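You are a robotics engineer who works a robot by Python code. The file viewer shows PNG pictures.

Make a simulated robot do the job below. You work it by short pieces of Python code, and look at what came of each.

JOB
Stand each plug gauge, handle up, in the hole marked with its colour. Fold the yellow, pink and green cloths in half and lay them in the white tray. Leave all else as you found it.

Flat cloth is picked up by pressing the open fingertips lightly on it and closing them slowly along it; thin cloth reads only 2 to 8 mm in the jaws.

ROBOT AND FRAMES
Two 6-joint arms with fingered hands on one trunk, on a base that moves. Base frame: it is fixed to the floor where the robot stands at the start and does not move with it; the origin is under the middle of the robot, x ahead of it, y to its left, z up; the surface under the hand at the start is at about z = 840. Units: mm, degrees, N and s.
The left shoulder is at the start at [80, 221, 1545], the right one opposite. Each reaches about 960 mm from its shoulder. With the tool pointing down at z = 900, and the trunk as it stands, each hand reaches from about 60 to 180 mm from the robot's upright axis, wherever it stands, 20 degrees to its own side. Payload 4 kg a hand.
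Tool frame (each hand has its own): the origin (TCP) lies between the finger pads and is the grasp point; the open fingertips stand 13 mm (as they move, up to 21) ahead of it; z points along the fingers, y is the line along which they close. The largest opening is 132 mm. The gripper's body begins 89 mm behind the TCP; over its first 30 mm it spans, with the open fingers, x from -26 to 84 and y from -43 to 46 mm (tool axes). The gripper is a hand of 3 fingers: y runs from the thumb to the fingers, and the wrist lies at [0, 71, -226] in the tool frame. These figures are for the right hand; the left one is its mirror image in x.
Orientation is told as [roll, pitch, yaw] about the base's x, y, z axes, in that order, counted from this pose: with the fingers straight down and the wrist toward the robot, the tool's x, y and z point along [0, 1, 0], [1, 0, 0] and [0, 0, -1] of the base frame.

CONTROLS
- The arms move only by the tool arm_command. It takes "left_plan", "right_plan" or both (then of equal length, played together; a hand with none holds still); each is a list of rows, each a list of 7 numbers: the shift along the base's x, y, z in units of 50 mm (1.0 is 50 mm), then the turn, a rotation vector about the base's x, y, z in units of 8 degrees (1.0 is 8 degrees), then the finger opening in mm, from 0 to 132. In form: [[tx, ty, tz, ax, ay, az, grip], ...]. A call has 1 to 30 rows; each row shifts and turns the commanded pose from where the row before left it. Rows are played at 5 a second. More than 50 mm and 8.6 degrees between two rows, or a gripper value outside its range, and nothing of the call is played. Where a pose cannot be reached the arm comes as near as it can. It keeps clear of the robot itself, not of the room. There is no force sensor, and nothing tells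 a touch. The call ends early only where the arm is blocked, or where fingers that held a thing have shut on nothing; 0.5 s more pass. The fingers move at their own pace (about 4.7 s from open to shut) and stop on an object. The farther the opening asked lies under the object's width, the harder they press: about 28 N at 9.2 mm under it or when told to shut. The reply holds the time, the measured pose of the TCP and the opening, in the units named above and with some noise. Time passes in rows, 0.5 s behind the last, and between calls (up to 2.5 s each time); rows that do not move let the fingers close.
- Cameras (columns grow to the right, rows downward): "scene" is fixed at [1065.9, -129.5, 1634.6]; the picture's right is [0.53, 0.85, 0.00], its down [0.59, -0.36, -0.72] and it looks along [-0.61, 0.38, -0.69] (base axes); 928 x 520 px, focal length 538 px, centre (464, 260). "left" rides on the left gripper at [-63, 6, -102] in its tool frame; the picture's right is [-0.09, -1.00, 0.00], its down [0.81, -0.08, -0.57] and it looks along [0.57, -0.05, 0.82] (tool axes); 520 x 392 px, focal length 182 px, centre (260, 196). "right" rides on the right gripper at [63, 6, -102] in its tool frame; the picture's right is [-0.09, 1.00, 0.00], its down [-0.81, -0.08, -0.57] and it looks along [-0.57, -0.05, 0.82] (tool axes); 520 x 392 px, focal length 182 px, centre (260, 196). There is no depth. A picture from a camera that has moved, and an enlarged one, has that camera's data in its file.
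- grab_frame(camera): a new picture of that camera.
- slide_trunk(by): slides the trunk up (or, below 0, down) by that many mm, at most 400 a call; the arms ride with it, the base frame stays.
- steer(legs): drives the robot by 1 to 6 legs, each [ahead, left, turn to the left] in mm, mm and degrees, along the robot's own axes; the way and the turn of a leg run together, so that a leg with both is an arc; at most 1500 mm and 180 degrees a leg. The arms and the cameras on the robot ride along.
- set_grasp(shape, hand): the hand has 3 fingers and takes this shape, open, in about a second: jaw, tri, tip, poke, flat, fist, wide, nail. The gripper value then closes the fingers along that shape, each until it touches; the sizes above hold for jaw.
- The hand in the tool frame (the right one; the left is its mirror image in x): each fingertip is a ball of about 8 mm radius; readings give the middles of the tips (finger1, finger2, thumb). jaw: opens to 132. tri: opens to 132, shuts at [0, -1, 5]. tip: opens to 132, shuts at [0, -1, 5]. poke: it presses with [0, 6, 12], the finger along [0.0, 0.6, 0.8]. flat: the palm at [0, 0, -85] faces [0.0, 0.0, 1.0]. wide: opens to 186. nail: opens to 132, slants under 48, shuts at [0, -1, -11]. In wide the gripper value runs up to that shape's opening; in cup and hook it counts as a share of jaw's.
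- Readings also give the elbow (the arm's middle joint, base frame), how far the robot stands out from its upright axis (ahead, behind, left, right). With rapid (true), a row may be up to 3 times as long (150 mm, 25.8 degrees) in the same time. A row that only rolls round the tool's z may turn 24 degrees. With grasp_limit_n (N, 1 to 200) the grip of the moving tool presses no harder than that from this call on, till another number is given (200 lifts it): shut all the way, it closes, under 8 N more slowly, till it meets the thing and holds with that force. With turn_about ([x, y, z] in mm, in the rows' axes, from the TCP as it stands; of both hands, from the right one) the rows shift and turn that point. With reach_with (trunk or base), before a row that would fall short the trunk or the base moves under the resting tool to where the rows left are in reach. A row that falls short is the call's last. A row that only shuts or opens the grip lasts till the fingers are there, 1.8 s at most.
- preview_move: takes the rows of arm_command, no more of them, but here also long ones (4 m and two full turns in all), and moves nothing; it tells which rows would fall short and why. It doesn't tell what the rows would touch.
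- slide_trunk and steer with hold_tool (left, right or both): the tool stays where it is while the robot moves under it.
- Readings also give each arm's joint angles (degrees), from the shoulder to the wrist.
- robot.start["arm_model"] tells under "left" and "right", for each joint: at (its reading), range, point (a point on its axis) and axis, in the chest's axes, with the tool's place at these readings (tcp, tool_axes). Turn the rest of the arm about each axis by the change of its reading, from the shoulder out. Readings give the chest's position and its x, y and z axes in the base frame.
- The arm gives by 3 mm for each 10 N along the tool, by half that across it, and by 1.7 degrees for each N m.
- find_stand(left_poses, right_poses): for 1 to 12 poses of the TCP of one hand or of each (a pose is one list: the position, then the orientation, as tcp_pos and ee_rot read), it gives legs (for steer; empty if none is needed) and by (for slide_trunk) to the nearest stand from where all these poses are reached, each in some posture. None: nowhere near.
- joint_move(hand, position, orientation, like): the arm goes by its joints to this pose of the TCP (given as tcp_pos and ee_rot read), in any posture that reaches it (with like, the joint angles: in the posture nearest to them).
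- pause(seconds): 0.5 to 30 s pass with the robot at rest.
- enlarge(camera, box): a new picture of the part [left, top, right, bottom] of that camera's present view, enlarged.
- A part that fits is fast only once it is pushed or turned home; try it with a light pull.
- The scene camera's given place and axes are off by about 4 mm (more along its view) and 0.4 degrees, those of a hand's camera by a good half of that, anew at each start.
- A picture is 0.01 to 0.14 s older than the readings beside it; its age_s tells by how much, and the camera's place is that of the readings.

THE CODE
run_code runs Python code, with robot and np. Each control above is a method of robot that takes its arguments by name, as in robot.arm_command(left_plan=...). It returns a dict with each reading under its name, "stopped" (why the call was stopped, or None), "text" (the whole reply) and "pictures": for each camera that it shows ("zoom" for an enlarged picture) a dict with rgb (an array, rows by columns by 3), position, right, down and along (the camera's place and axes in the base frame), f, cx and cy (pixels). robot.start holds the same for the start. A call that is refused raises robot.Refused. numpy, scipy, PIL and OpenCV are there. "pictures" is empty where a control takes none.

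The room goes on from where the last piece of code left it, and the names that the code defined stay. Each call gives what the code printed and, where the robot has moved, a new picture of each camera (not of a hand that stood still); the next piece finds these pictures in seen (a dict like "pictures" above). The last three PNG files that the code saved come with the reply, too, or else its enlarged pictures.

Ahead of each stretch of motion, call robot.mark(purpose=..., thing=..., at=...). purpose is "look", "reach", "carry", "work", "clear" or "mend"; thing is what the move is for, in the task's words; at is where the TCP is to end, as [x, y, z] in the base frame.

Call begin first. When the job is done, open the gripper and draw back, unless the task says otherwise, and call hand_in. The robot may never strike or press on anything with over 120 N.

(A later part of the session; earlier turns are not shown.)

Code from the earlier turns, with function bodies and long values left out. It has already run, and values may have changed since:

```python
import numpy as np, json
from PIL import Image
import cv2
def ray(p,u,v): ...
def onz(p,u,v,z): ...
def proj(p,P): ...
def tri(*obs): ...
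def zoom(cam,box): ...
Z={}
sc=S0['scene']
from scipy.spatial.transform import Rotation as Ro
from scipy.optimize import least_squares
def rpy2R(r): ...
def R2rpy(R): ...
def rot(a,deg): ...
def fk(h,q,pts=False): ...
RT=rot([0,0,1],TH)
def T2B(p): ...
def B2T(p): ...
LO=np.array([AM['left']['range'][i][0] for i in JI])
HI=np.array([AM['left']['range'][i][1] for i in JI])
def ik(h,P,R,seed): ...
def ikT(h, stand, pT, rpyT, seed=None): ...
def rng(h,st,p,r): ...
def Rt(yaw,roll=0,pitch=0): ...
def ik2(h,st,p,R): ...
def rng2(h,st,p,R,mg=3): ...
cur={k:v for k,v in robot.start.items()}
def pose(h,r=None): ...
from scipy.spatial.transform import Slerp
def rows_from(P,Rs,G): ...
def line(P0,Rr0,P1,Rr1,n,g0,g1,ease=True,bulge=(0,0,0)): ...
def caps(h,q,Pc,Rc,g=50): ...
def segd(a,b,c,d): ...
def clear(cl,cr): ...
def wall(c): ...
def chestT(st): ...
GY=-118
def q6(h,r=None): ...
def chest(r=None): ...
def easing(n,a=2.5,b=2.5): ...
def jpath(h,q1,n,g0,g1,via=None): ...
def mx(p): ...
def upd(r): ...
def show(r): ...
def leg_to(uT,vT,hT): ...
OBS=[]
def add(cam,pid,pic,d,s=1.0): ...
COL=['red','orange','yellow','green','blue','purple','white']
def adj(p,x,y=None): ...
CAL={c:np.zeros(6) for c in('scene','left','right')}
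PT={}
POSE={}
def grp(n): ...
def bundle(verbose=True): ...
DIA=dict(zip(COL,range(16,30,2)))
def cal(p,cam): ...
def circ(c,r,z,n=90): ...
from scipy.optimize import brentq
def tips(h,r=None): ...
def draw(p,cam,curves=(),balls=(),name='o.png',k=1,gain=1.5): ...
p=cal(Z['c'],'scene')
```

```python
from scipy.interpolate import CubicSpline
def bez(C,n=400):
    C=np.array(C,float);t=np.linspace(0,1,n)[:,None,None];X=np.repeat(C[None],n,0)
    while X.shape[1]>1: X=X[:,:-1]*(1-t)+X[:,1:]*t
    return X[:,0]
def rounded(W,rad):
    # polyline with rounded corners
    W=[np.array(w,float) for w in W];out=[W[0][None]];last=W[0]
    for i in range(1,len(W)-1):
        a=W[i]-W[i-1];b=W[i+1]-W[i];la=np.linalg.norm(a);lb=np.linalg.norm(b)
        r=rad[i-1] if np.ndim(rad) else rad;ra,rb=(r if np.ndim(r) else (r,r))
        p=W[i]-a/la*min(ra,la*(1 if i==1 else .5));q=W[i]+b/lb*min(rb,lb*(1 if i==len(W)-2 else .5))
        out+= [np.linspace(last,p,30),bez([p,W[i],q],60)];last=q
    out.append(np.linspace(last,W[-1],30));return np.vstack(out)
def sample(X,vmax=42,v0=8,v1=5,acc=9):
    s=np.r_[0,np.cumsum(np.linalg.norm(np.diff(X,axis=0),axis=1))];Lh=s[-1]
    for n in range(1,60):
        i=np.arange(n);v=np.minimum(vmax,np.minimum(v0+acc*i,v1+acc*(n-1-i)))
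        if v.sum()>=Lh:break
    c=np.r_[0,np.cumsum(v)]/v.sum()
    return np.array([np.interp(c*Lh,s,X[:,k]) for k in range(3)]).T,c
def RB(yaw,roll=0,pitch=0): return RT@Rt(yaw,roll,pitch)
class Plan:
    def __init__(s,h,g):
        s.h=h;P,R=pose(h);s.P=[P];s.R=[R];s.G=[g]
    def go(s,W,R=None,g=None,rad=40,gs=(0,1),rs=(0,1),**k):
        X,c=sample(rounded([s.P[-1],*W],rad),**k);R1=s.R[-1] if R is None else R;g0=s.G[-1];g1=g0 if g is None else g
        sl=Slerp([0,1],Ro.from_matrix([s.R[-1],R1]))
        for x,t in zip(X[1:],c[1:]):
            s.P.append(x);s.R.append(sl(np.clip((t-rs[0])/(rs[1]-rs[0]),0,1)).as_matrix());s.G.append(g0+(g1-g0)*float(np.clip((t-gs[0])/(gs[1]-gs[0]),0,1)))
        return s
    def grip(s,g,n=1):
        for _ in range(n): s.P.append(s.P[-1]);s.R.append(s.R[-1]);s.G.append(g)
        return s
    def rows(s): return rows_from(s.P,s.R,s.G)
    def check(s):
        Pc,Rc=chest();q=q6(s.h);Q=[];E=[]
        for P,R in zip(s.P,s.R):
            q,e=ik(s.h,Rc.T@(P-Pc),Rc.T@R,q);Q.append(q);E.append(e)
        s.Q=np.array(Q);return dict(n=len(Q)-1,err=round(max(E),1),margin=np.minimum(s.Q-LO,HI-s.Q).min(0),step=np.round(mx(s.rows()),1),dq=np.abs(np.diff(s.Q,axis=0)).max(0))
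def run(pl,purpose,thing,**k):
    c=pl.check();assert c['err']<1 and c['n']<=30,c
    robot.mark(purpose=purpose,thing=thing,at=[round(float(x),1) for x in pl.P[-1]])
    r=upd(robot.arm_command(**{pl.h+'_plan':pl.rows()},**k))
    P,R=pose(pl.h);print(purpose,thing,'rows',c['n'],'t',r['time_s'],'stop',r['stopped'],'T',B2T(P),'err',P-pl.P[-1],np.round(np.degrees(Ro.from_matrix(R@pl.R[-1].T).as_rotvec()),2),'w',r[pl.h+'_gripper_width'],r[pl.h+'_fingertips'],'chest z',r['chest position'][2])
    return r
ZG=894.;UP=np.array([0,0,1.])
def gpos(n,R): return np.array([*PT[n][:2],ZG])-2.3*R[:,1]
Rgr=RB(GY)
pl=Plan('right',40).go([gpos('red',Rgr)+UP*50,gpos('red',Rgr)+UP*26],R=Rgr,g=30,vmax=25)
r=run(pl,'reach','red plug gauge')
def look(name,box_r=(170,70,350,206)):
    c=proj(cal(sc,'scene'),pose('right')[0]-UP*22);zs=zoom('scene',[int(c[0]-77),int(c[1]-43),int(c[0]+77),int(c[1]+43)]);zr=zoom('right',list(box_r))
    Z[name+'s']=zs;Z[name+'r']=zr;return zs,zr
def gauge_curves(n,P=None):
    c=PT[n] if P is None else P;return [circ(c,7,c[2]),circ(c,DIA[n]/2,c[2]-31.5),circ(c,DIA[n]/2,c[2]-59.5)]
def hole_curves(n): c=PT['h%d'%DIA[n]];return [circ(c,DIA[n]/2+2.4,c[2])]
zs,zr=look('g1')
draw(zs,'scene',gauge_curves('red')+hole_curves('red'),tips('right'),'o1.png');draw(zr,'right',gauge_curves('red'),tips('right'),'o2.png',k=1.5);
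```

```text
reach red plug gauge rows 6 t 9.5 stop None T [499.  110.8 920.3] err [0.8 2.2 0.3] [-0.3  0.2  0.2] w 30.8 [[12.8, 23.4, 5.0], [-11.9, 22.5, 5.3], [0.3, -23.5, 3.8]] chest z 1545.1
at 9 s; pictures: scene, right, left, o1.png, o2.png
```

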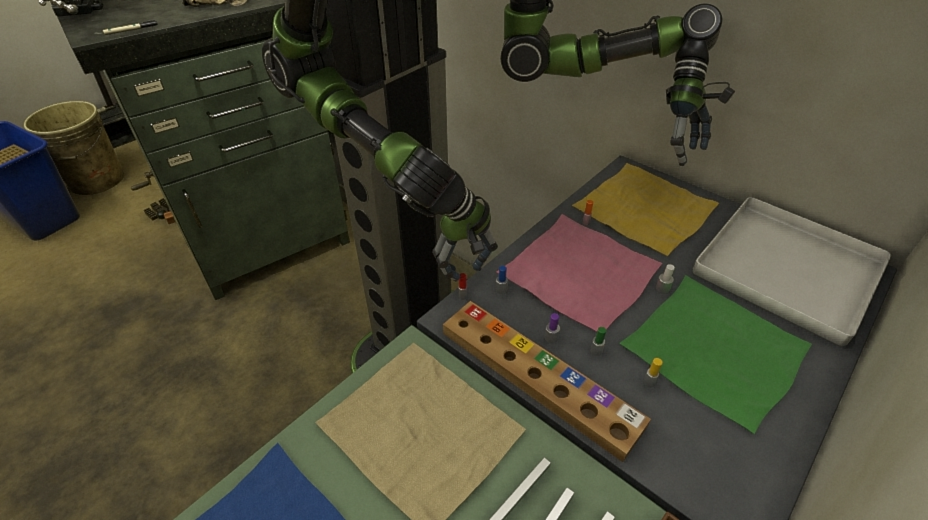

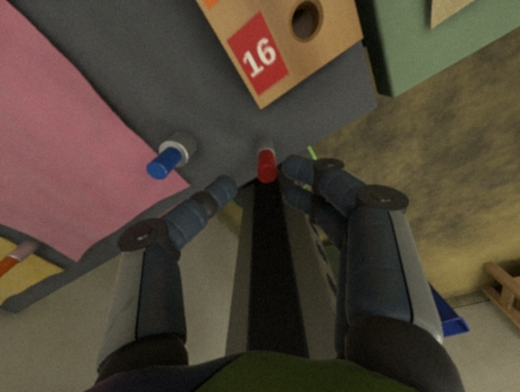

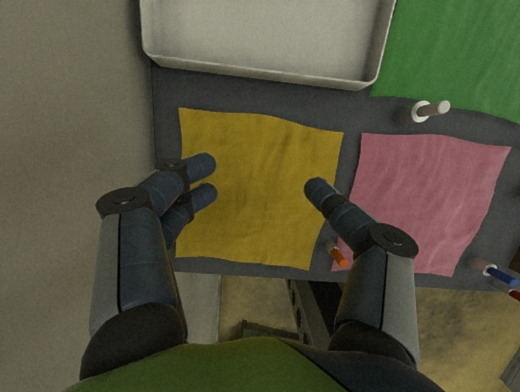

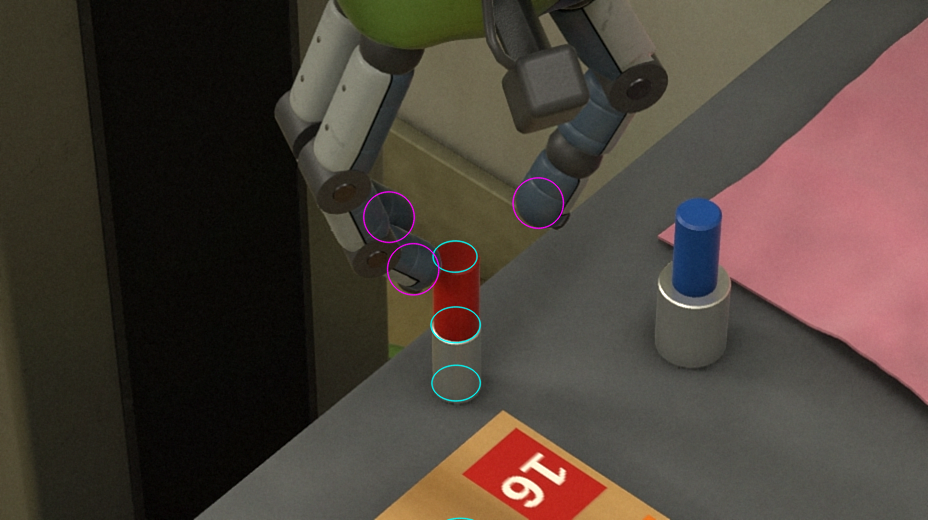

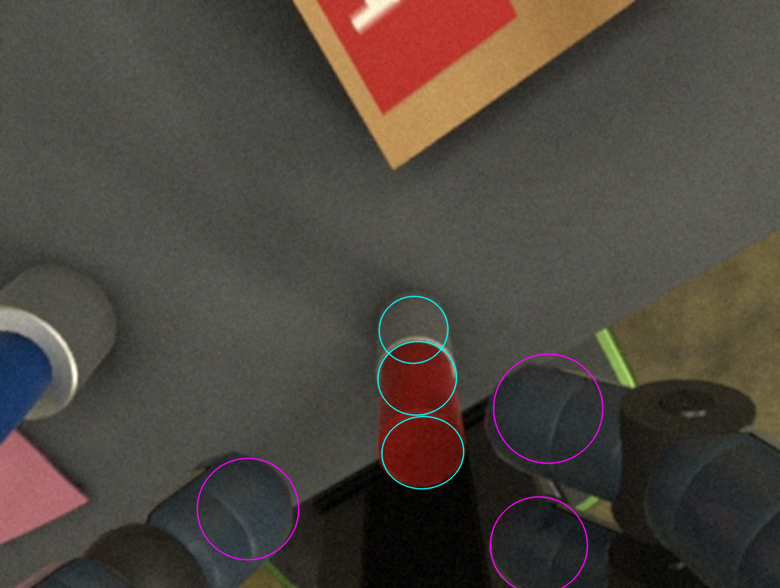

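```python
pl=Plan('right',30).go([gpos('red',Rgr)],R=Rgr,vmax=14).grip(0)
r=run(pl,'reach','red plug gauge',grasp_limit_n=10)
zs,zr=look('g2')
draw(zs,'scene',gauge_curves('red')+hole_curves('red'),tips('right'),'o1.png');draw(zr,'right',gauge_curves('red'),tips('right'),'o2.png',k=1.5);print(r['text'])
```

```text
reach red plug gauge rows 4 t 12.2 stop None T [497.  109.  894.2] err [-0.6 -0.2  0.2] [ 0.1  0.1 -0.3] w 5.5 [[12.0, 13.3, 5.1], [-11.6, 6.3, 4.4], [-0.4, -8.9, 2.9]] chest z 1545.1
time_s: 12.2
left_tcp_pos: [483.0, 786.6, 1019.0]
left_ee_rot: [-19.5, 0.0, 107.5]
left_gripper_width: 60.5
left_shape: jaw
left_fingertips: [[-12.4, 39.2, 5.7], [12.4, 39.1, 5.0], [1.2, -38.5, 4.1]]
left_joint angles: [31.7, -6.0, 0.0, 113.0, 46.1, -108.9, 66.2]
left_elbow: [168.0, 575.0, 1168.1]
right_tcp_pos: [443.4, 249.5, 894.2]
right_ee_rot: [-0.1, 0.1, -101.3]
right_gripper_width: 5.5
right_shape: jaw
right_fingertips: [[12.0, 13.3, 5.1], [-11.6, 6.3, 4.4], [-0.4, -8.9, 2.9]]
right_joint angles: [6.6, -37.4, 0.0, 116.1, 40.4, -67.1, 99.8]
right_elbow: [107.0, 117.0, 1224.0]
right joints allow a turn about the tool's z of: [30.0, -80.0]
trunk travel left (down, up): [-798.0, 42.0]
robot x, y, heading: [156.2, 341.2, 17.6]
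stands out: [490.0, 290.0, 460.0, 300.0]
chest position: [159.6, 341.9, 1545.1]
chest axes: [[0.9538, 0.3004, -0.0007], [-0.3004, 0.9538, -0.0003], [0.0005, 0.0005, 1.0]]
at 12 s; pictures: scene, right, o1.png, o2.png
```

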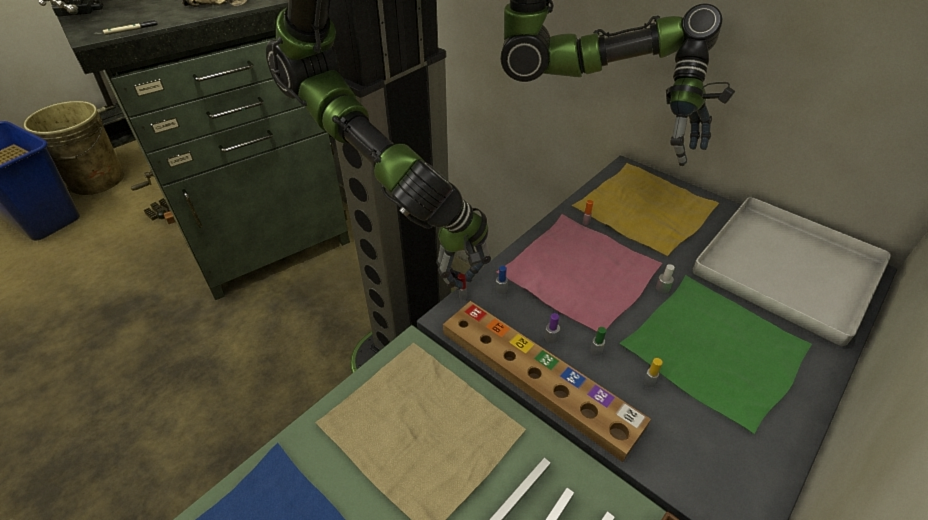

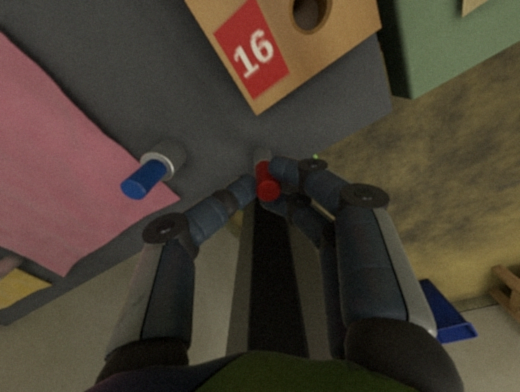

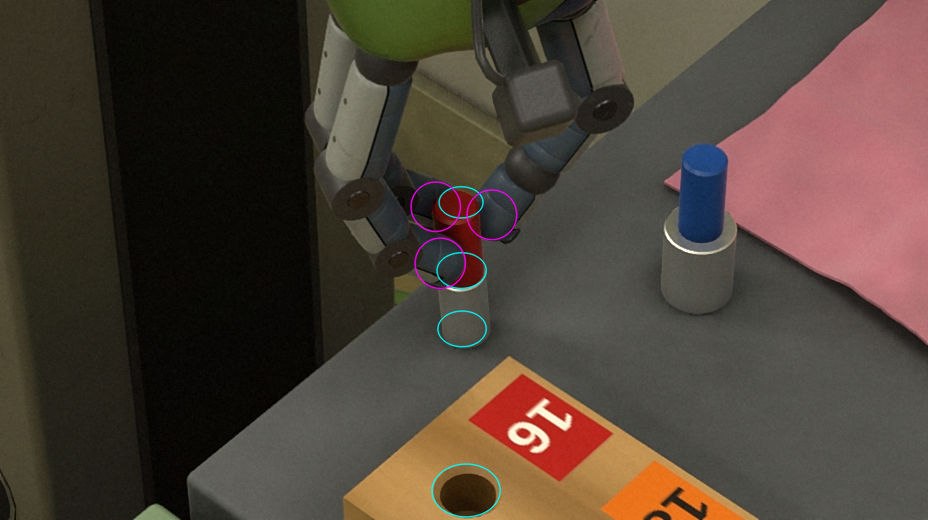

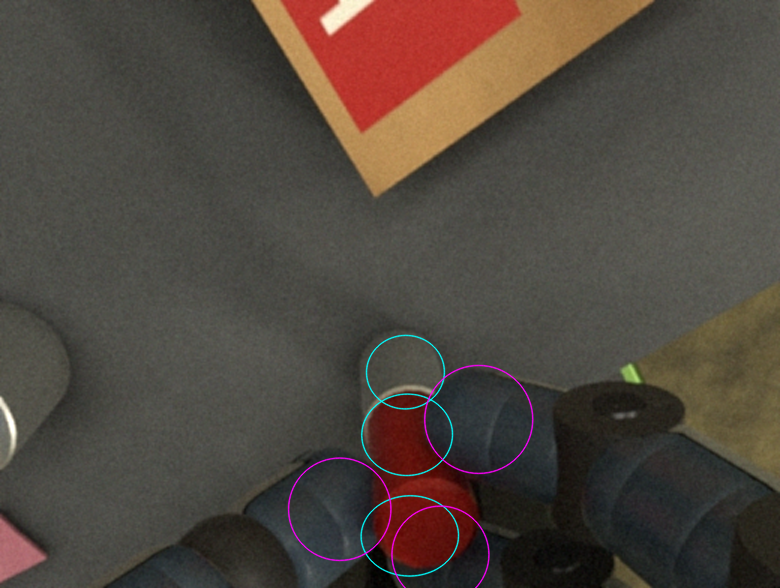

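```python
HELD={}
def note_grasp(n):
    P,R=pose('right');HELD['n']=n;HELD['top']=R.T@(PT[n]-P);HELD['bot']=R.T@(PT[n]-UP*59.5-P)
note_grasp('red')
def hole(n): return PT['h%d'%DIA[n]]
def hover_pos(n,R,h=6): return hole(n)+UP*h-R@HELD['bot']
P0=pose('right')[0];H=hover_pos('red',Rgr)
pl=Plan('right',0).go([P0+UP*54,np.r_[H[:2],P0[2]+54],H],R=Rgr,rad=[(22,30),(30,14)],vmax=30)
r=run(pl,'carry','red plug gauge')
from scipy.ndimage import gaussian_filter,map_coordinates
from scipy.optimize import minimize
def axcirc(c,a,r,n=48):
    e1=np.cross(a,[0,1,0]);e1/=np.linalg.norm(e1);e2=np.cross(a,e1);t=np.linspace(0,2*np.pi,n,endpoint=False)
    N=np.outer(np.cos(t),e1)+np.outer(np.sin(t),e2);return c+r*N,N
def gmodel(n,top,bot,q):
    a=(top-bot)/np.linalg.norm(top-bot);r=DIA[n]/2;v=q['position']-bot;v/=np.linalg.norm(v);s=np.cross(a,v);s/=np.linalg.norm(s);w=np.cross(s,a);segs=[]
    t=np.radians(np.linspace(-80,80,22))[:,None]
    segs.append(bot+a*.4+(r-.2)*(np.cos(t)*w+np.sin(t)*s))
    for sg in(-1,1): segs.append(bot+sg*r*s+np.linspace(1,26,16)[:,None]*a)
    t=np.radians(np.linspace(90,270,18))[:,None]
    segs.append(bot+a*59.3+6.9*(np.cos(t)*w+np.sin(t)*s))
    for sg in(-1,1): segs.append(bot+sg*7*s+np.linspace(42,58,8)[:,None]*a)
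    return segs
def grads(p,sig):
    im=np.log(p['rgb'].astype(float)+12);return [[gaussian_filter(im[...,c],sig,order=o) for c in range(3)] for o in((0,1),(1,0))]
def escore(q,Gd,segs,clip):
    tot=0
    for sg in segs:
        pp=proj(q,sg)-.5;d=np.gradient(pp,axis=0);d/=np.linalg.norm(d,axis=1)[:,None]+1e-9;cc=[pp[:,1],pp[:,0]]
        g=np.sqrt(sum((-d[:,1]*map_coordinates(Gd[0][c],cc,order=1)+d[:,0]*map_coordinates(Gd[1][c],cc,order=1))**2 for c in range(3)))
        tot+=np.tanh(g/clip).sum()
    return tot
def fit_gauge(n,top,bot,pics):
    x=np.zeros(4);qs=[cal(p,c) for p,c in pics]
    for sig in(4,2,1.2):
        Gs=[grads(p,sig) for p,c in pics]
        f=lambda x:-sum(escore(q,G,gmodel(n,top+[x[0],x[1],0],bot+[x[2],x[3],0],q),.35/sig) for q,G in zip(qs,Gs))+.05*(x@x)
        st=[x] if sig<4 else [np.array([a,b,c,d],float) for a,b,c,d in[(0,0,0,0),(1.5,-1.5,0,0),(-1.5,-1.5,0,0),(1.5,1.5,0,0),(-1.5,1.5,0,0),(0,0,2,2),(0,0,-2,2),(0,0,2,-2),(0,0,-2,-2)]]
        x=min((minimize(f,s,method='Nelder-Mead',options=dict(initial_simplex=s+np.vstack([np.zeros(4),np.eye(4)*sig/3]),xatol=.03,fatol=.02)) for s in st),key=lambda o:o.fun).x
    return top+[x[0],x[1],0],bot+[x[2],x[3],0]
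def measure_held(name):
    n=HELD['n'];P,R=pose('right');zs,zr=look(name,(200,110,330,208))
    top,bot=fit_gauge(n,P+R@HELD['top'],P+R@HELD['bot'],[(zs,'scene'),(zr,'right')])
    HELD['top']=R.T@(top-P);HELD['bot']=R.T@(bot-P);a=(top-bot)/np.linalg.norm(top-bot)
    print('held top',HELD['top'],'bot',HELD['bot'],'tilt',np.degrees(a[:2]),'bot-hole',bot-hole(n))
    draw(zs,'scene',gmodel(n,top,bot,cal(zs,'scene'))+hole_curves(n),(),'o1.png');draw(zr,'right',gmodel(n,top,bot,cal(zr,'right'))+hole_curves(n),(),'o2.png',k=1.5)
measure_held('g3')
```

```text
carry red plug gauge rows 8 t 13.9 stop None T [520.2  83.4 948.3] err [-48.6  28.6  21.5] [ 0.1  0.1 -0.3] w 4.8 [[12.0, 13.3, 5.1], [-12.2, 6.4, 5.2], [-0.4, -8.9, 2.9]] chest z 1545.1
held top [ 1.3  4.4 -7.6] bot [ 2.6  0.7 51.9] tilt [-1.9 -3.3] bot-hole [-46.5  29.7  27.5]
at 14 s; pictures: scene, right, o1.png, o2.png
```

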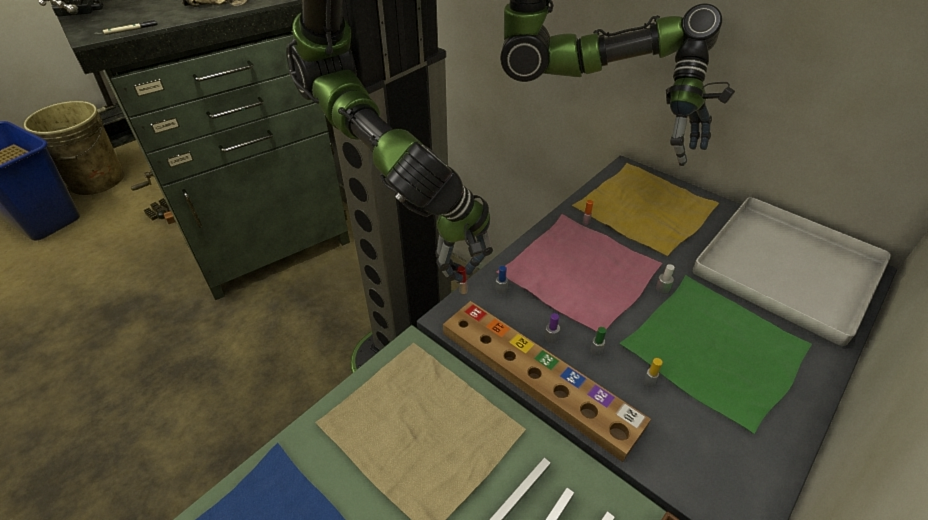

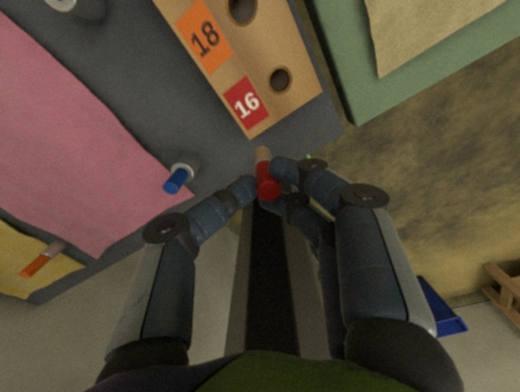

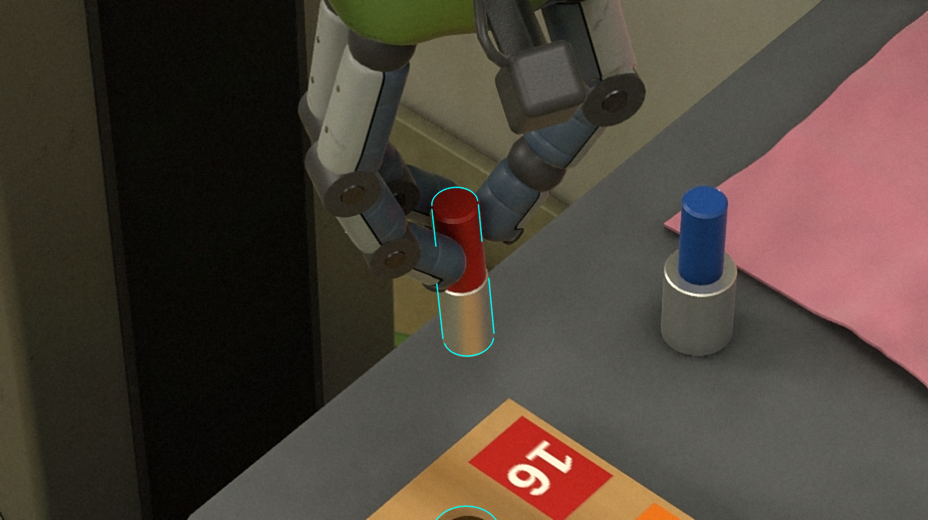

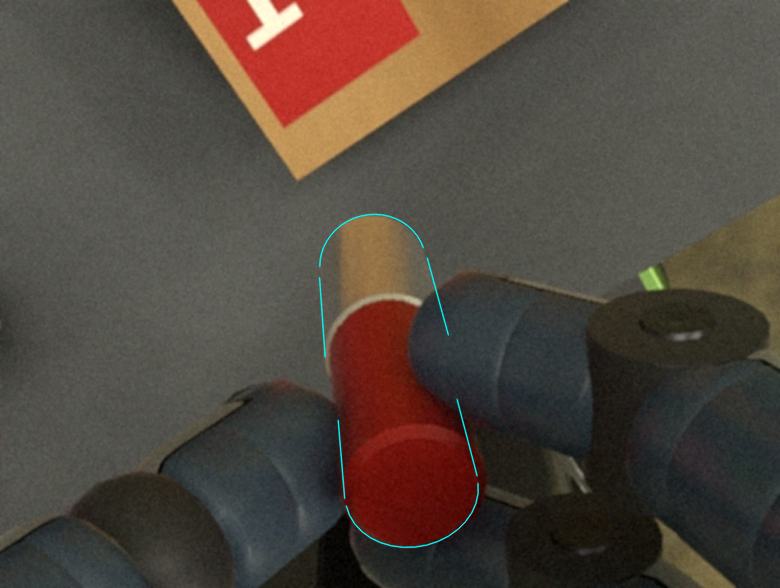

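```python
print(r['text']);print(np.array(pl.rows()));print({k:v for k,v in r.items() if k not in('pictures','text') and not k.startswith(('left','right'))})
```

```text
time_s: 13.9
left_tcp_pos: [482.8, 786.5, 1019.1]
left_ee_rot: [-19.6, 0.0, 107.5]
left_gripper_width: 60.5
left_shape: jaw
left_fingertips: [[-12.4, 39.2, 5.7], [12.4, 39.1, 5.0], [1.2, -38.5, 4.1]]
left_joint angles: [31.7, -6.0, 0.0, 113.0, 46.1, -108.9, 66.2]
left_elbow: [168.0, 575.0, 1168.1]
right_tcp_pos: [473.1, 231.8, 948.3]
right_ee_rot: [-0.1, 0.1, -101.3]
right_gripper_width: 4.8
right_shape: jaw
right_fingertips: [[12.0, 13.3, 5.1], [-12.2, 6.4, 5.2], [-0.4, -8.9, 2.9]]
right_joint angles: [15.0, -35.0, 0.0, 124.2, 39.4, -80.6, 100.2]
right_elbow: [118.0, 146.0, 1216.0]
right hand out of reach, approached as far as the arm can: row 5 (row 5: the arm would meet the robot's body; short by 29.0 mm and 0.0 degrees)
right joints allow a turn about the tool's z of: [50.0, 0.0]
trunk travel left (down, up): [-798.0, 42.0]
robot x, y, heading: [156.2, 341.2, 17.6]
stands out: [490.0, 290.0, 460.0, 330.0]
chest position: [159.3, 341.8, 1545.1]
chest axes: [[0.9538, 0.3004, -0.0004], [-0.3004, 0.9538, -0.0003], [0.0003, 0.0004, 1.0]]
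[[ 0.   0.   0.2 -0.  -0.   0.   0. ]
 [ 0.   0.   0.3 -0.  -0.   0.   0. ]
 [ 0.1 -0.1  0.5 -0.  -0.   0.   0. ]
 [ 0.5 -0.3  0.1 -0.  -0.   0.   0. ]
 [ 0.5 -0.3 -0.  -0.  -0.   0.   0. ]
 [ 0.4 -0.2 -0.1 -0.  -0.   0.   0. ]
 [ 0.1 -0.1 -0.2 -0.  -0.   0.   0. ]
 [ 0.   0.  -0.1 -0.  -0.   0.   0. ]]
{'stopped': None, 'time_s': 13.9, 'trunk travel left (down, up)': [-798.0, 42.0], 'robot x, y, heading': [156.2, 341.2, 17.6], 'stands out': [490.0, 290.0, 460.0, 330.0], 'chest position': [159.3, 341.8, 1545.1], 'chest axes': [[0.9538, 0.3004, -0.0004], [-0.3004, 0.9538, -0.0003], [0.0003, 0.0004, 1.0]]}
at 14 s; pictures: none, as the robot has not moved
```

```python
def upright(R):
    a=R@(HELD['top']-HELD['bot']);a/=np.linalg.norm(a);w=np.cross(a,UP);return Ro.from_rotvec(w/np.linalg.norm(w)*np.arcsin(np.linalg.norm(w))).as_matrix()@R
def prev(pl):
    t=robot.preview_move(**{pl.h+'_plan':pl.rows()})['text'];return t.split('\n')[0]
for yw in (-110,-100,-95,-90,-85,-80):
    R=upright(RB(yw));H=hover_pos('red',R);P0=pose('right')[0]
    pl=Plan('right',0).go([np.r_[H[:2],P0[2]],H],R=R,rad=[(30,14)],vmax=22,rs=(0,.8)).go([H-UP*25],vmax=10).go([H+UP*15],vmax=20)
    print(yw,pl.check(),prev(pl)[:160])
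```

```text
-110 {'n': 14, 'err': np.float64(0.0), 'margin': array([ 88.6,  31.4,  22.9, 125. ,  22.4,  70.6]), 'step': array([17.2,  2.9]), 'dq': array([1.4, 3.2, 2.8, 0.9, 4.1, 2.4])} right hand would fall short: row 1, 2, 3, 4, 5, 7, 8, 9, 10 (row 1: the arm would meet the robot's body; short by 6.0 mm and 1.0 degrees; the last pose is in re
-100 {'n': 14, 'err': np.float64(0.0), 'margin': array([ 88.9,  31.4,  22.9, 125. ,  16.2,  70.6]), 'step': array([17.1,  5.8]), 'dq': array([1.4, 3.6, 3.1, 1.2, 6. , 4.7])} right hand would fall short: row 1, 2, 3, 4, 5, 7, 8, 9, 10 (row 1: the arm would meet the robot's body; short by 6.0 mm and 2.0 degrees; another posture of the
-95 {'n': 14, 'err': np.float64(0.0), 'margin': array([ 89.1,  31.4,  22.9, 125. ,  13.2,  70.6]), 'step': array([17.1,  7.4]), 'dq': array([1.4, 3.9, 3.2, 1.5, 6.9, 5.9])} right hand would fall short: row 1, 2, 3, 4, 5, 7, 8, 9, 10 (row 1: the arm would meet the robot's body; short by 6.0 mm and 3.0 degrees; another posture of the
-90 {'n': 14, 'err': np.float64(0.0), 'margin': array([ 89.5,  31.4,  22.9, 125. ,  10.3,  70.6]), 'step': array([17. ,  8.9]), 'dq': array([1.4, 4.1, 3.4, 1.9, 7.8, 7.1])} right hand would fall short: row 1, 2, 3, 4, 5, 6, 7, 8, 9, 10, 11, 12, 13, 14 (row 1: the arm would meet the robot's body; short by 6.0 mm and 3.0 degrees; ano
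-85 {'n': 14, 'err': np.float64(0.0), 'margin': array([ 89.9,  31.4,  22.9, 125. ,   7.5,  70.6]), 'step': array([17. , 10.5]), 'dq': array([1.4, 4.3, 3.5, 2.3, 8.6, 8.3])} right hand would fall short: row 1, 2, 3, 4, 5, 6, 7, 8, 9, 10, 11, 12, 13, 14 (row 1: the arm would meet the robot's body; short by 6.0 mm and 4.0 degrees; ano
-80 {'n': 14, 'err': np.float64(0.0), 'margin': array([ 90.2,  31.4,  22.9, 124.9,   4.9,  70.6]), 'step': array([17., 12.]), 'dq': array([1.4, 4.5, 3.7, 2.9, 9.5, 9.5])} right hand would fall short: row 1, 2, 3, 4, 5, 6, 7, 8, 9, 10, 11, 12, 13, 14 (row 1: the arm would meet the robot's body; short by 6.0 mm and 4.0 degrees; ano
at 14 s; pictures: scene
```

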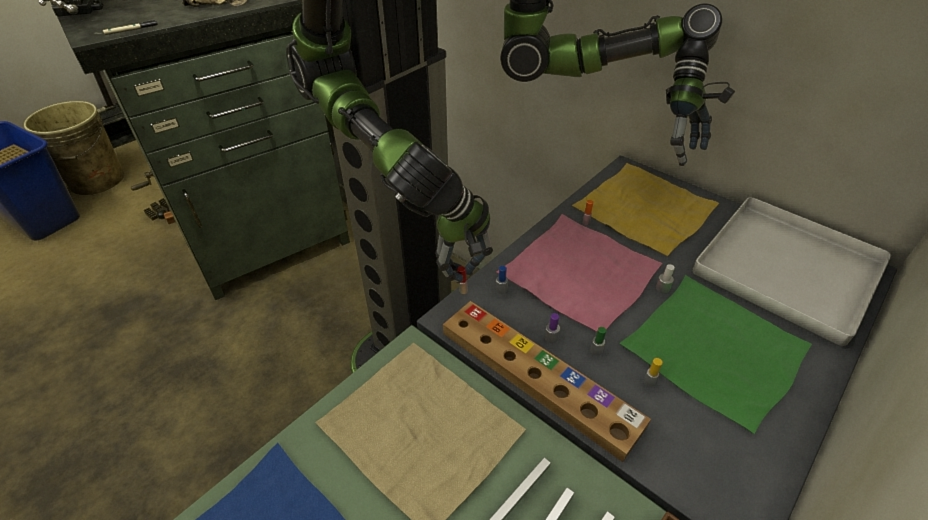

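```python
def elbow_of(P,R):
    Pc,Rc=chest();q,e=ik('right',Rc.T@(P-Pc),Rc.T@R,q6('right'));return q,fk('right',q,True)[2][2]
print(elbow_of(*pose('right')))
P0,Rr=pose('right')
for n,yw,z in [('h16',-118,901),('h16',-118,927),('h16',-100,927),('h16',-90,927),('h16',-75,927),('h16',-60,915),('h18',-118,927),('h18',-100,927),('h18',-100,960),('h20',-118,927),('h20',-118,970),('h22',-118,970)]:
    R=RB(yw);H=np.r_[PT[n][:2],z];mid=T2B([720,100,948])
    rows=rows_from([P0,P0+T2B([20,15,0]),mid,np.r_[PT['h24'][:2],z],H],[Rr,Rr,R,R,R],[0]*5)
    t=robot.preview_move(right_plan=rows)['text'].split('\n')[0];print(n,yw,z,*elbow_of(H,R),t[:330])
```

```text
(array([ 13.7, -34.6, 124.1,  39. , -80.1, 101.4]), array([ -99.5, -180.5, -330.9]))
h16 -118 901 [ 23.  -25.7 111.3  40.  -83.1  91.4] [ -41.4 -173.4 -354.7] right hand would fall short: row 4 (row 4: the arm would meet the robot's body; short by 12.0 mm and 0.0 degrees; the last pose is in reach with the trunk moved by -200.0 mm; with reach_with the robot looks for a place from which the rows are in reach)
h16 -118 927 [ 23.  -26.3 116.1  39.7 -86.3  94.1] [ -44.8 -172.  -353.4] right hand would fall short: row 4 (row 4: the arm would meet the robot's body; short by 16.0 mm and 0.0 degrees; the last pose is in reach with the trunk moved by -200.0 mm; with reach_with the robot looks for a place from which the rows are in reach)
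h16 -100 927 [ 22.6 -22.9 113.9  39.3 -98.6  81.3] [ -25.4 -180.8 -360.6] every row is in reach
h16 -90 927 [  21.8  -21.1  112.6   38.1 -104.7   74.4] [ -15.4 -186.6 -363.9] every row is in reach
h16 -75 927 [  19.8  -18.6  110.7   35.1 -113.1   63.8] [  -1.5 -195.3 -367.9] every row is in reach
h16 -60 915 [  16.1  -17.8  107.9   29.4 -115.    51.8] [   1.3 -201.7 -369. ] right hand would fall short: row 4 (row 4: joint 5 at its end (1 is at the shoulder); short by 149.0 mm and 0.0 degrees; no clear posture reaches the last pose from here; it does with the base -71.0 mm ahead and -71.0 to the left; it does with the tool turned by [11.0, -10.0, 0.0] degrees about the base axes; with reach_with the
h18 -118 927 [ 18.5 -18.4 110.6  39.3 -85.4  99.1] [  -1.3 -197.3 -368.1] every row is in reach
h18 -100 927 [ 18.6 -15.1 108.   39.8 -97.5  85.7] [  19.4 -204.1 -372.3] every row is in reach
h18 -100 960 [  18.6  -15.1  113.5   40.4 -101.7   89.3] [  19.1 -204.  -372.3] every row is in reach
h20 -118 927 [ 15.5 -10.6 104.   38.9 -84.5 102.3] [  46.8 -215.1 -375.9] every row is in reach
h20 -118 970 [ 15.5 -10.5 111.1  38.6 -90.1 106.8] [  47.4 -215.3 -375.9] every row is in reach
h22 -118 970 [ 13.3  -2.4 103.2  38.2 -88.8 108.5] [  98.5 -228.6 -376.4] every row is in reach
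at 14 s; pictures: scene
```

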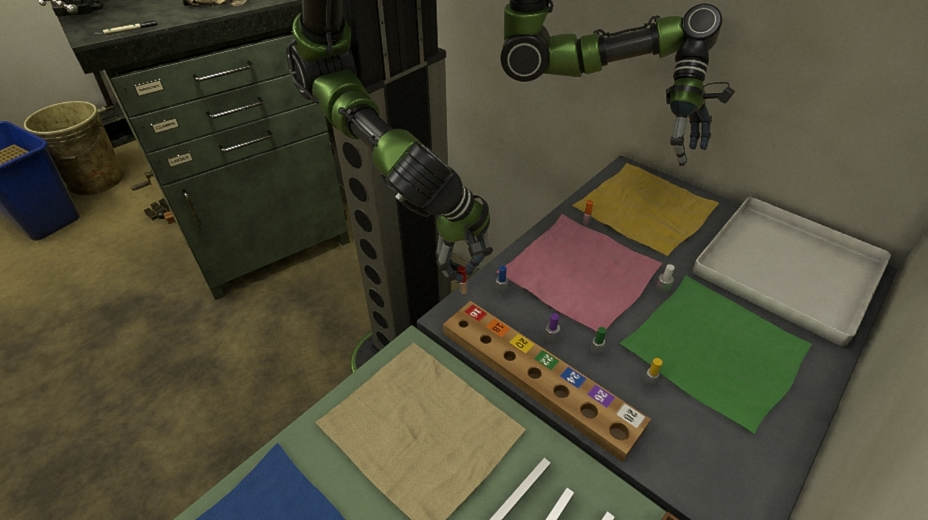

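```python
R=upright(RB(-88));H=hover_pos('red',R);P0=pose('right')[0]
pl=Plan('right',0).go([T2B([566,76,946]),np.r_[H[:2],940],H],R=R,rad=[(30,20),(20,10)],vmax=20,rs=(0,.85))
t=prev(pl);print(pl.check(),t)
if t.startswith('every'):
    r=run(pl,'carry','red plug gauge');measure_held('g4')
```

```text
{'n': 6, 'err': np.float64(0.0), 'margin': array([ 89.7,  31.4,  22.9, 125. ,  10.6,  70.6]), 'step': array([18.8,  8.6]), 'dq': array([2.9, 4.6, 3. , 1.7, 7.3, 9. ])} right hand would fall short: row 1, 2, 3, 4, 5 (row 1: the arm would meet the robot's body; short by 7.0 mm and 3.0 degrees; another posture of the arm reaches the last pose; with reach_with the robot looks for a place from which the rows are in reach)
at 14 s; pictures: scene
```

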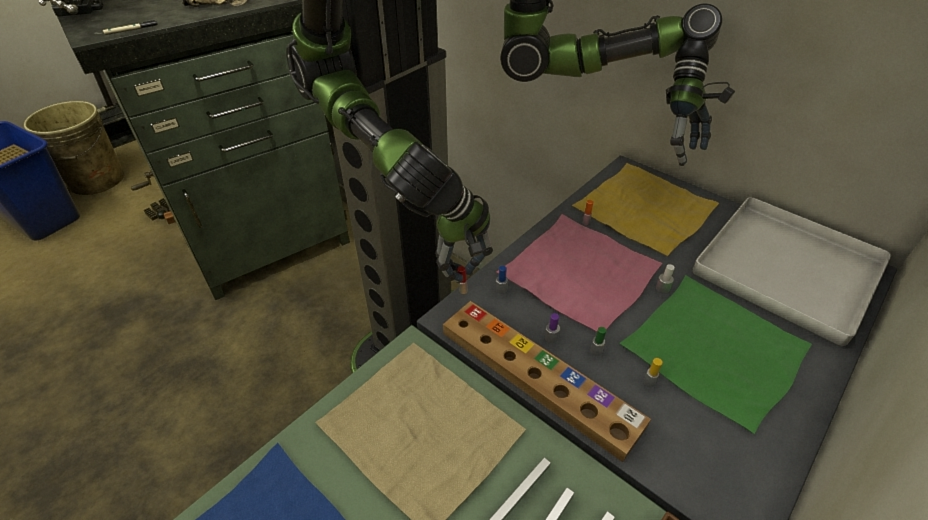

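```python
def plan16(via,yw):
    R=upright(RB(yw));H=hover_pos('red',R)
    pl=Plan('right',0).go([T2B(via),np.r_[H[:2],938],H],R=RB(yw),rad=[(30,25),(20,9)],vmax=18,v0=12,rs=(0,.7))
    n=len(pl.P)-1;w=Ro.from_matrix(R@RB(yw).T).as_rotvec()
    for i in range(n+1): pl.R[i]=Ro.from_rotvec(w*np.clip((i-n*.4)/(n*.5),0,1)).as_matrix()@pl.R[i]
    return pl
for via in ([566,86,946],[575,90,946],[585,92,946]):
  for yw in(-88,-82):
    pl=plan16(via,yw);print(via,yw,pl.check(),prev(pl)[:130])
```

```text
[566, 86, 946] -88 {'n': 7, 'err': np.float64(0.0), 'margin': array([ 89.4,  31.4,  22.9, 124.2,  10.3,  70.6]), 'step': array([14.9,  7.6]), 'dq': array([2.2, 3.8, 2.6, 1.7, 6.4, 6.9])} right hand would fall short: row 1, 2, 3, 4, 5, 6 (row 1: the arm would meet the robot's body; short by 9.0 mm and 4.0 degrees; an
[566, 86, 946] -82 {'n': 7, 'err': np.float64(0.0), 'margin': array([ 90. ,  31.4,  22.9, 124.1,   6.9,  70.6]), 'step': array([14.9,  9.1]), 'dq': array([2. , 4.1, 2.8, 2. , 7.1, 8. ])} right hand would fall short: row 1, 2, 3, 4, 5, 6, 7 (row 1: the arm would meet the robot's body; short by 9.0 mm and 6.0 degrees;
[575, 90, 946] -88 {'n': 7, 'err': np.float64(0.0), 'margin': array([ 89.4,  31.4,  22.9, 124.2,  10.5,  70.6]), 'step': array([16.9,  7.6]), 'dq': array([2.7, 4.1, 2.8, 1.7, 6.7, 7.3])} right hand would fall short: row 1 (row 1: the arm would meet the robot's body; short by 10.0 mm and 4.0 degrees; another posture 
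[575, 90, 946] -82 {'n': 7, 'err': np.float64(0.0), 'margin': array([ 90. ,  31.4,  22.9, 124.1,   7. ,  70.6]), 'step': array([17. ,  9.1]), 'dq': array([2.5, 4.4, 3. , 2. , 7.4, 8.4])} right hand would fall short: row 1, 2 (row 1: the arm would meet the robot's body; short by 10.0 mm and 5.0 degrees; another postu
[585, 92, 946] -88 {'n': 8, 'err': np.float64(0.0), 'margin': array([ 89.6,  31.4,  22.9, 124.1,  10.5,  70.6]), 'step': array([16.5,  6.5]), 'dq': array([2.7, 3.8, 2.6, 1.5, 5.7, 7. ])} every row is in reach
[585, 92, 946] -82 {'n': 8, 'err': np.float64(0.0), 'margin': array([ 90.1,  31.4,  22.9, 124. ,   7.1,  70.6]), 'step': array([16.6,  7.8]), 'dq': array([2.7, 4. , 2.7, 2. , 6.3, 7.9])} right hand would fall short: row 1 (row 1: the arm would meet the robot's body; short by 10.0 mm and 4.0 degrees; another posture
at 14 s; pictures: scene
```

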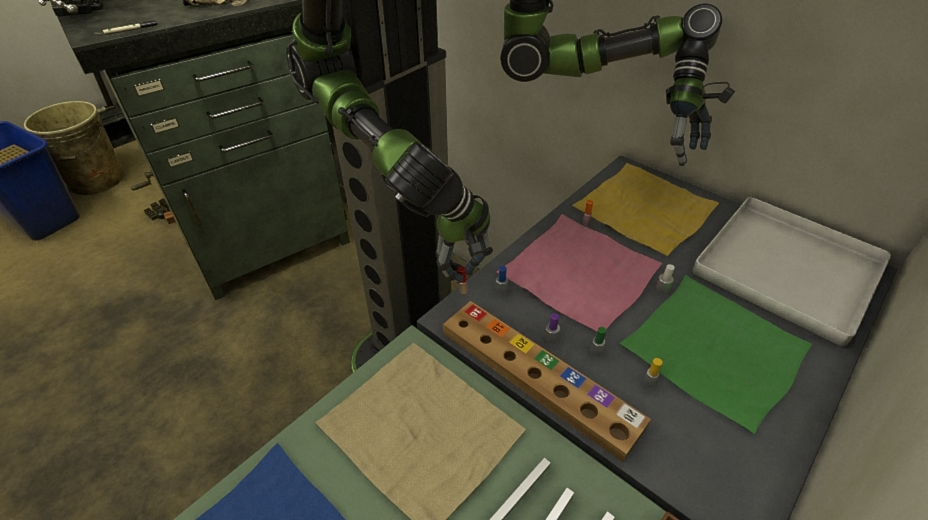

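```python
pl=plan16([585,92,946],-88);H=pl.P[-1]
pl.go([H-UP*25],vmax=10).go([H+UP*15],vmax=20);t=prev(pl);print(t)
if t.startswith('every'):
    pl=plan16([585,92,946],-88);r=run(pl,'carry','red plug gauge');measure_held('g4')
```

```text
every row is in reach
carry red plug gauge rows 8 t 16.1 stop None T [556.9  43.2 926. ] err [ 0.6 -0.1 -0.7] [ 0.3 -0.1  0.3] w 5.3 [[12.0, 13.3, 5.1], [-11.2, 5.7, 3.8], [-0.4, -8.9, 2.9]] chest z 1545.1
held top [ 1.5  4.4 -7.6] bot [ 2.6  0.9 51.9] tilt [ 0. -0.] bot-hole [ 0.8 -0.1  5.3]
at 16 s; pictures: scene, right, o1.png, o2.png
```

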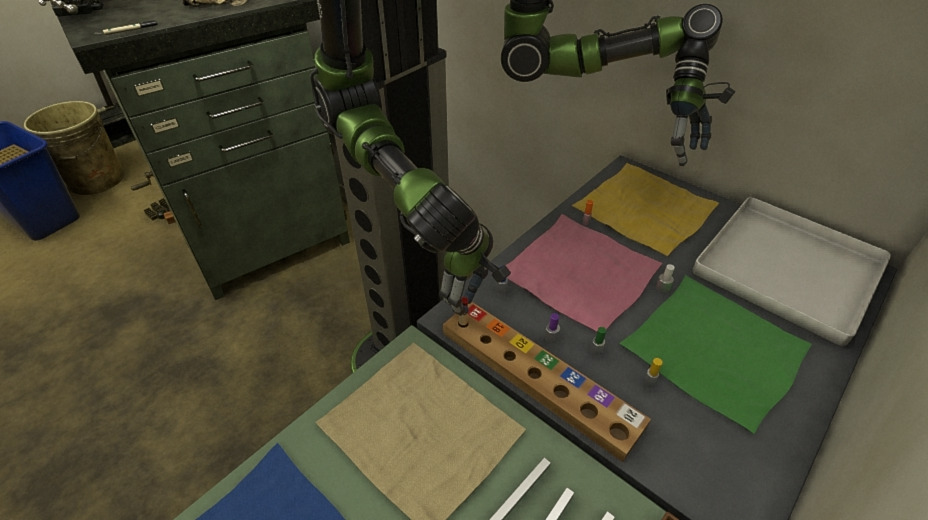

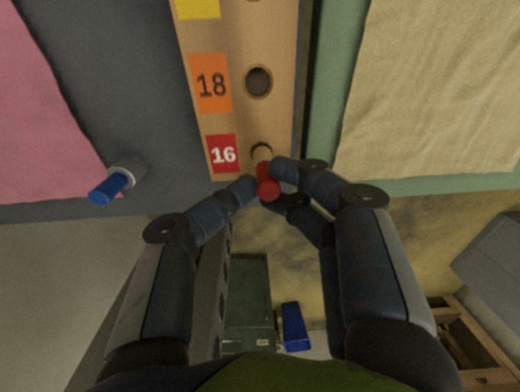

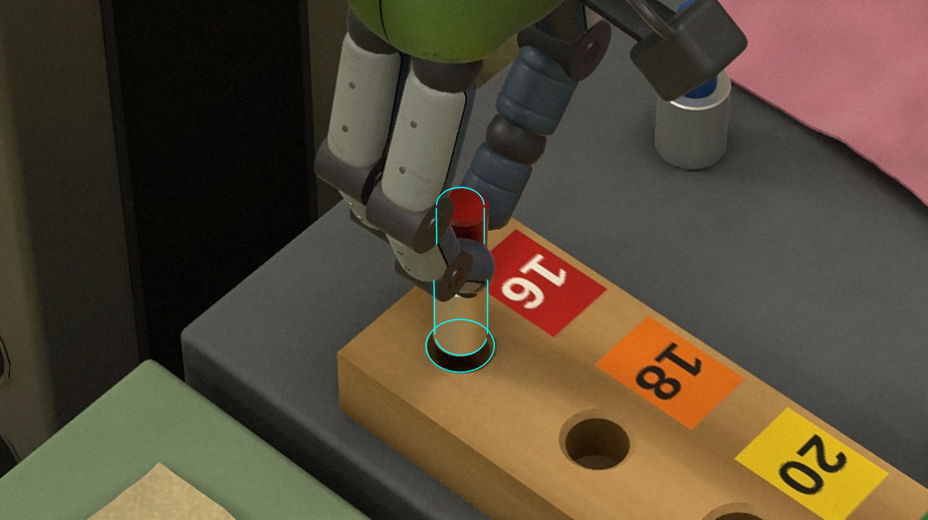

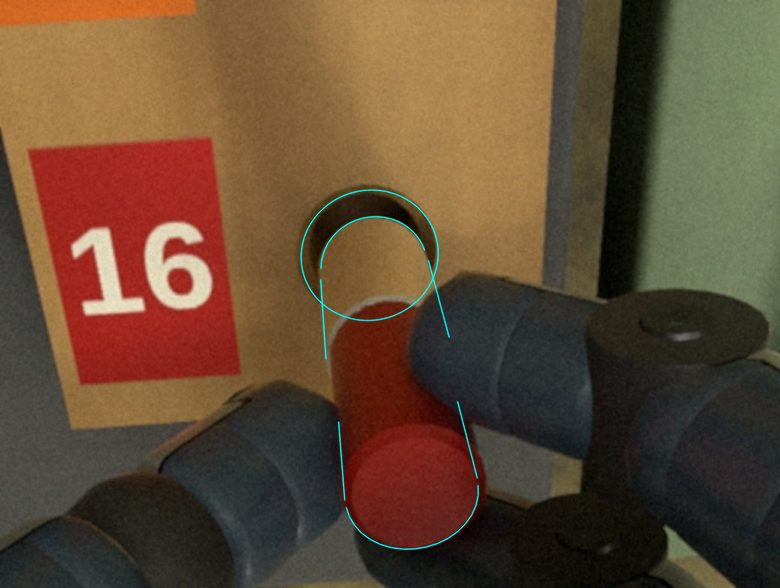

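```python
p=cal(Z['c'],'scene')
for n,rr,v in(('h28',14.5,341),('h26',13.5,223),('h24',12.5,113)): print(brentq(lambda z:proj(p,circ(PT[n],rr,z))[:,1].min()-v,830,869))
P,R=pose('right');b=P+R@HELD['bot'];d=hole('red')-b;d[0]+=.3
pl=Plan('right',0).go([P+[d[0],d[1],-4]],vmax=4,v0=4).go([P+[d[0],d[1],d[2]-17]],vmax=6,v0=5,v1=4)
print(prev(pl));r=run(pl,'carry','red plug gauge');measure_held('g5')
```

```text
849.4718370390572
850.4855757711872
850.0967542303989
every row is in reach
carry red plug gauge rows 6 t 17.7 stop None T [556.1  43.4 904. ] err [-0.3 -0.1  0.3] [ 0. -0.  0.] w 5.3 [[12.0, 13.3, 5.1], [-11.2, 5.7, 3.8], [-0.4, -8.9, 2.9]] chest z 1545.1
held top [ 1.8  4.3 -7.7] bot [-0.4  0.2 51.9] tilt [3.2 0.4] bot-hole [ -3.1  -0.4 -16.7]
at 18 s; pictures: scene, right, o1.png, o2.png
```

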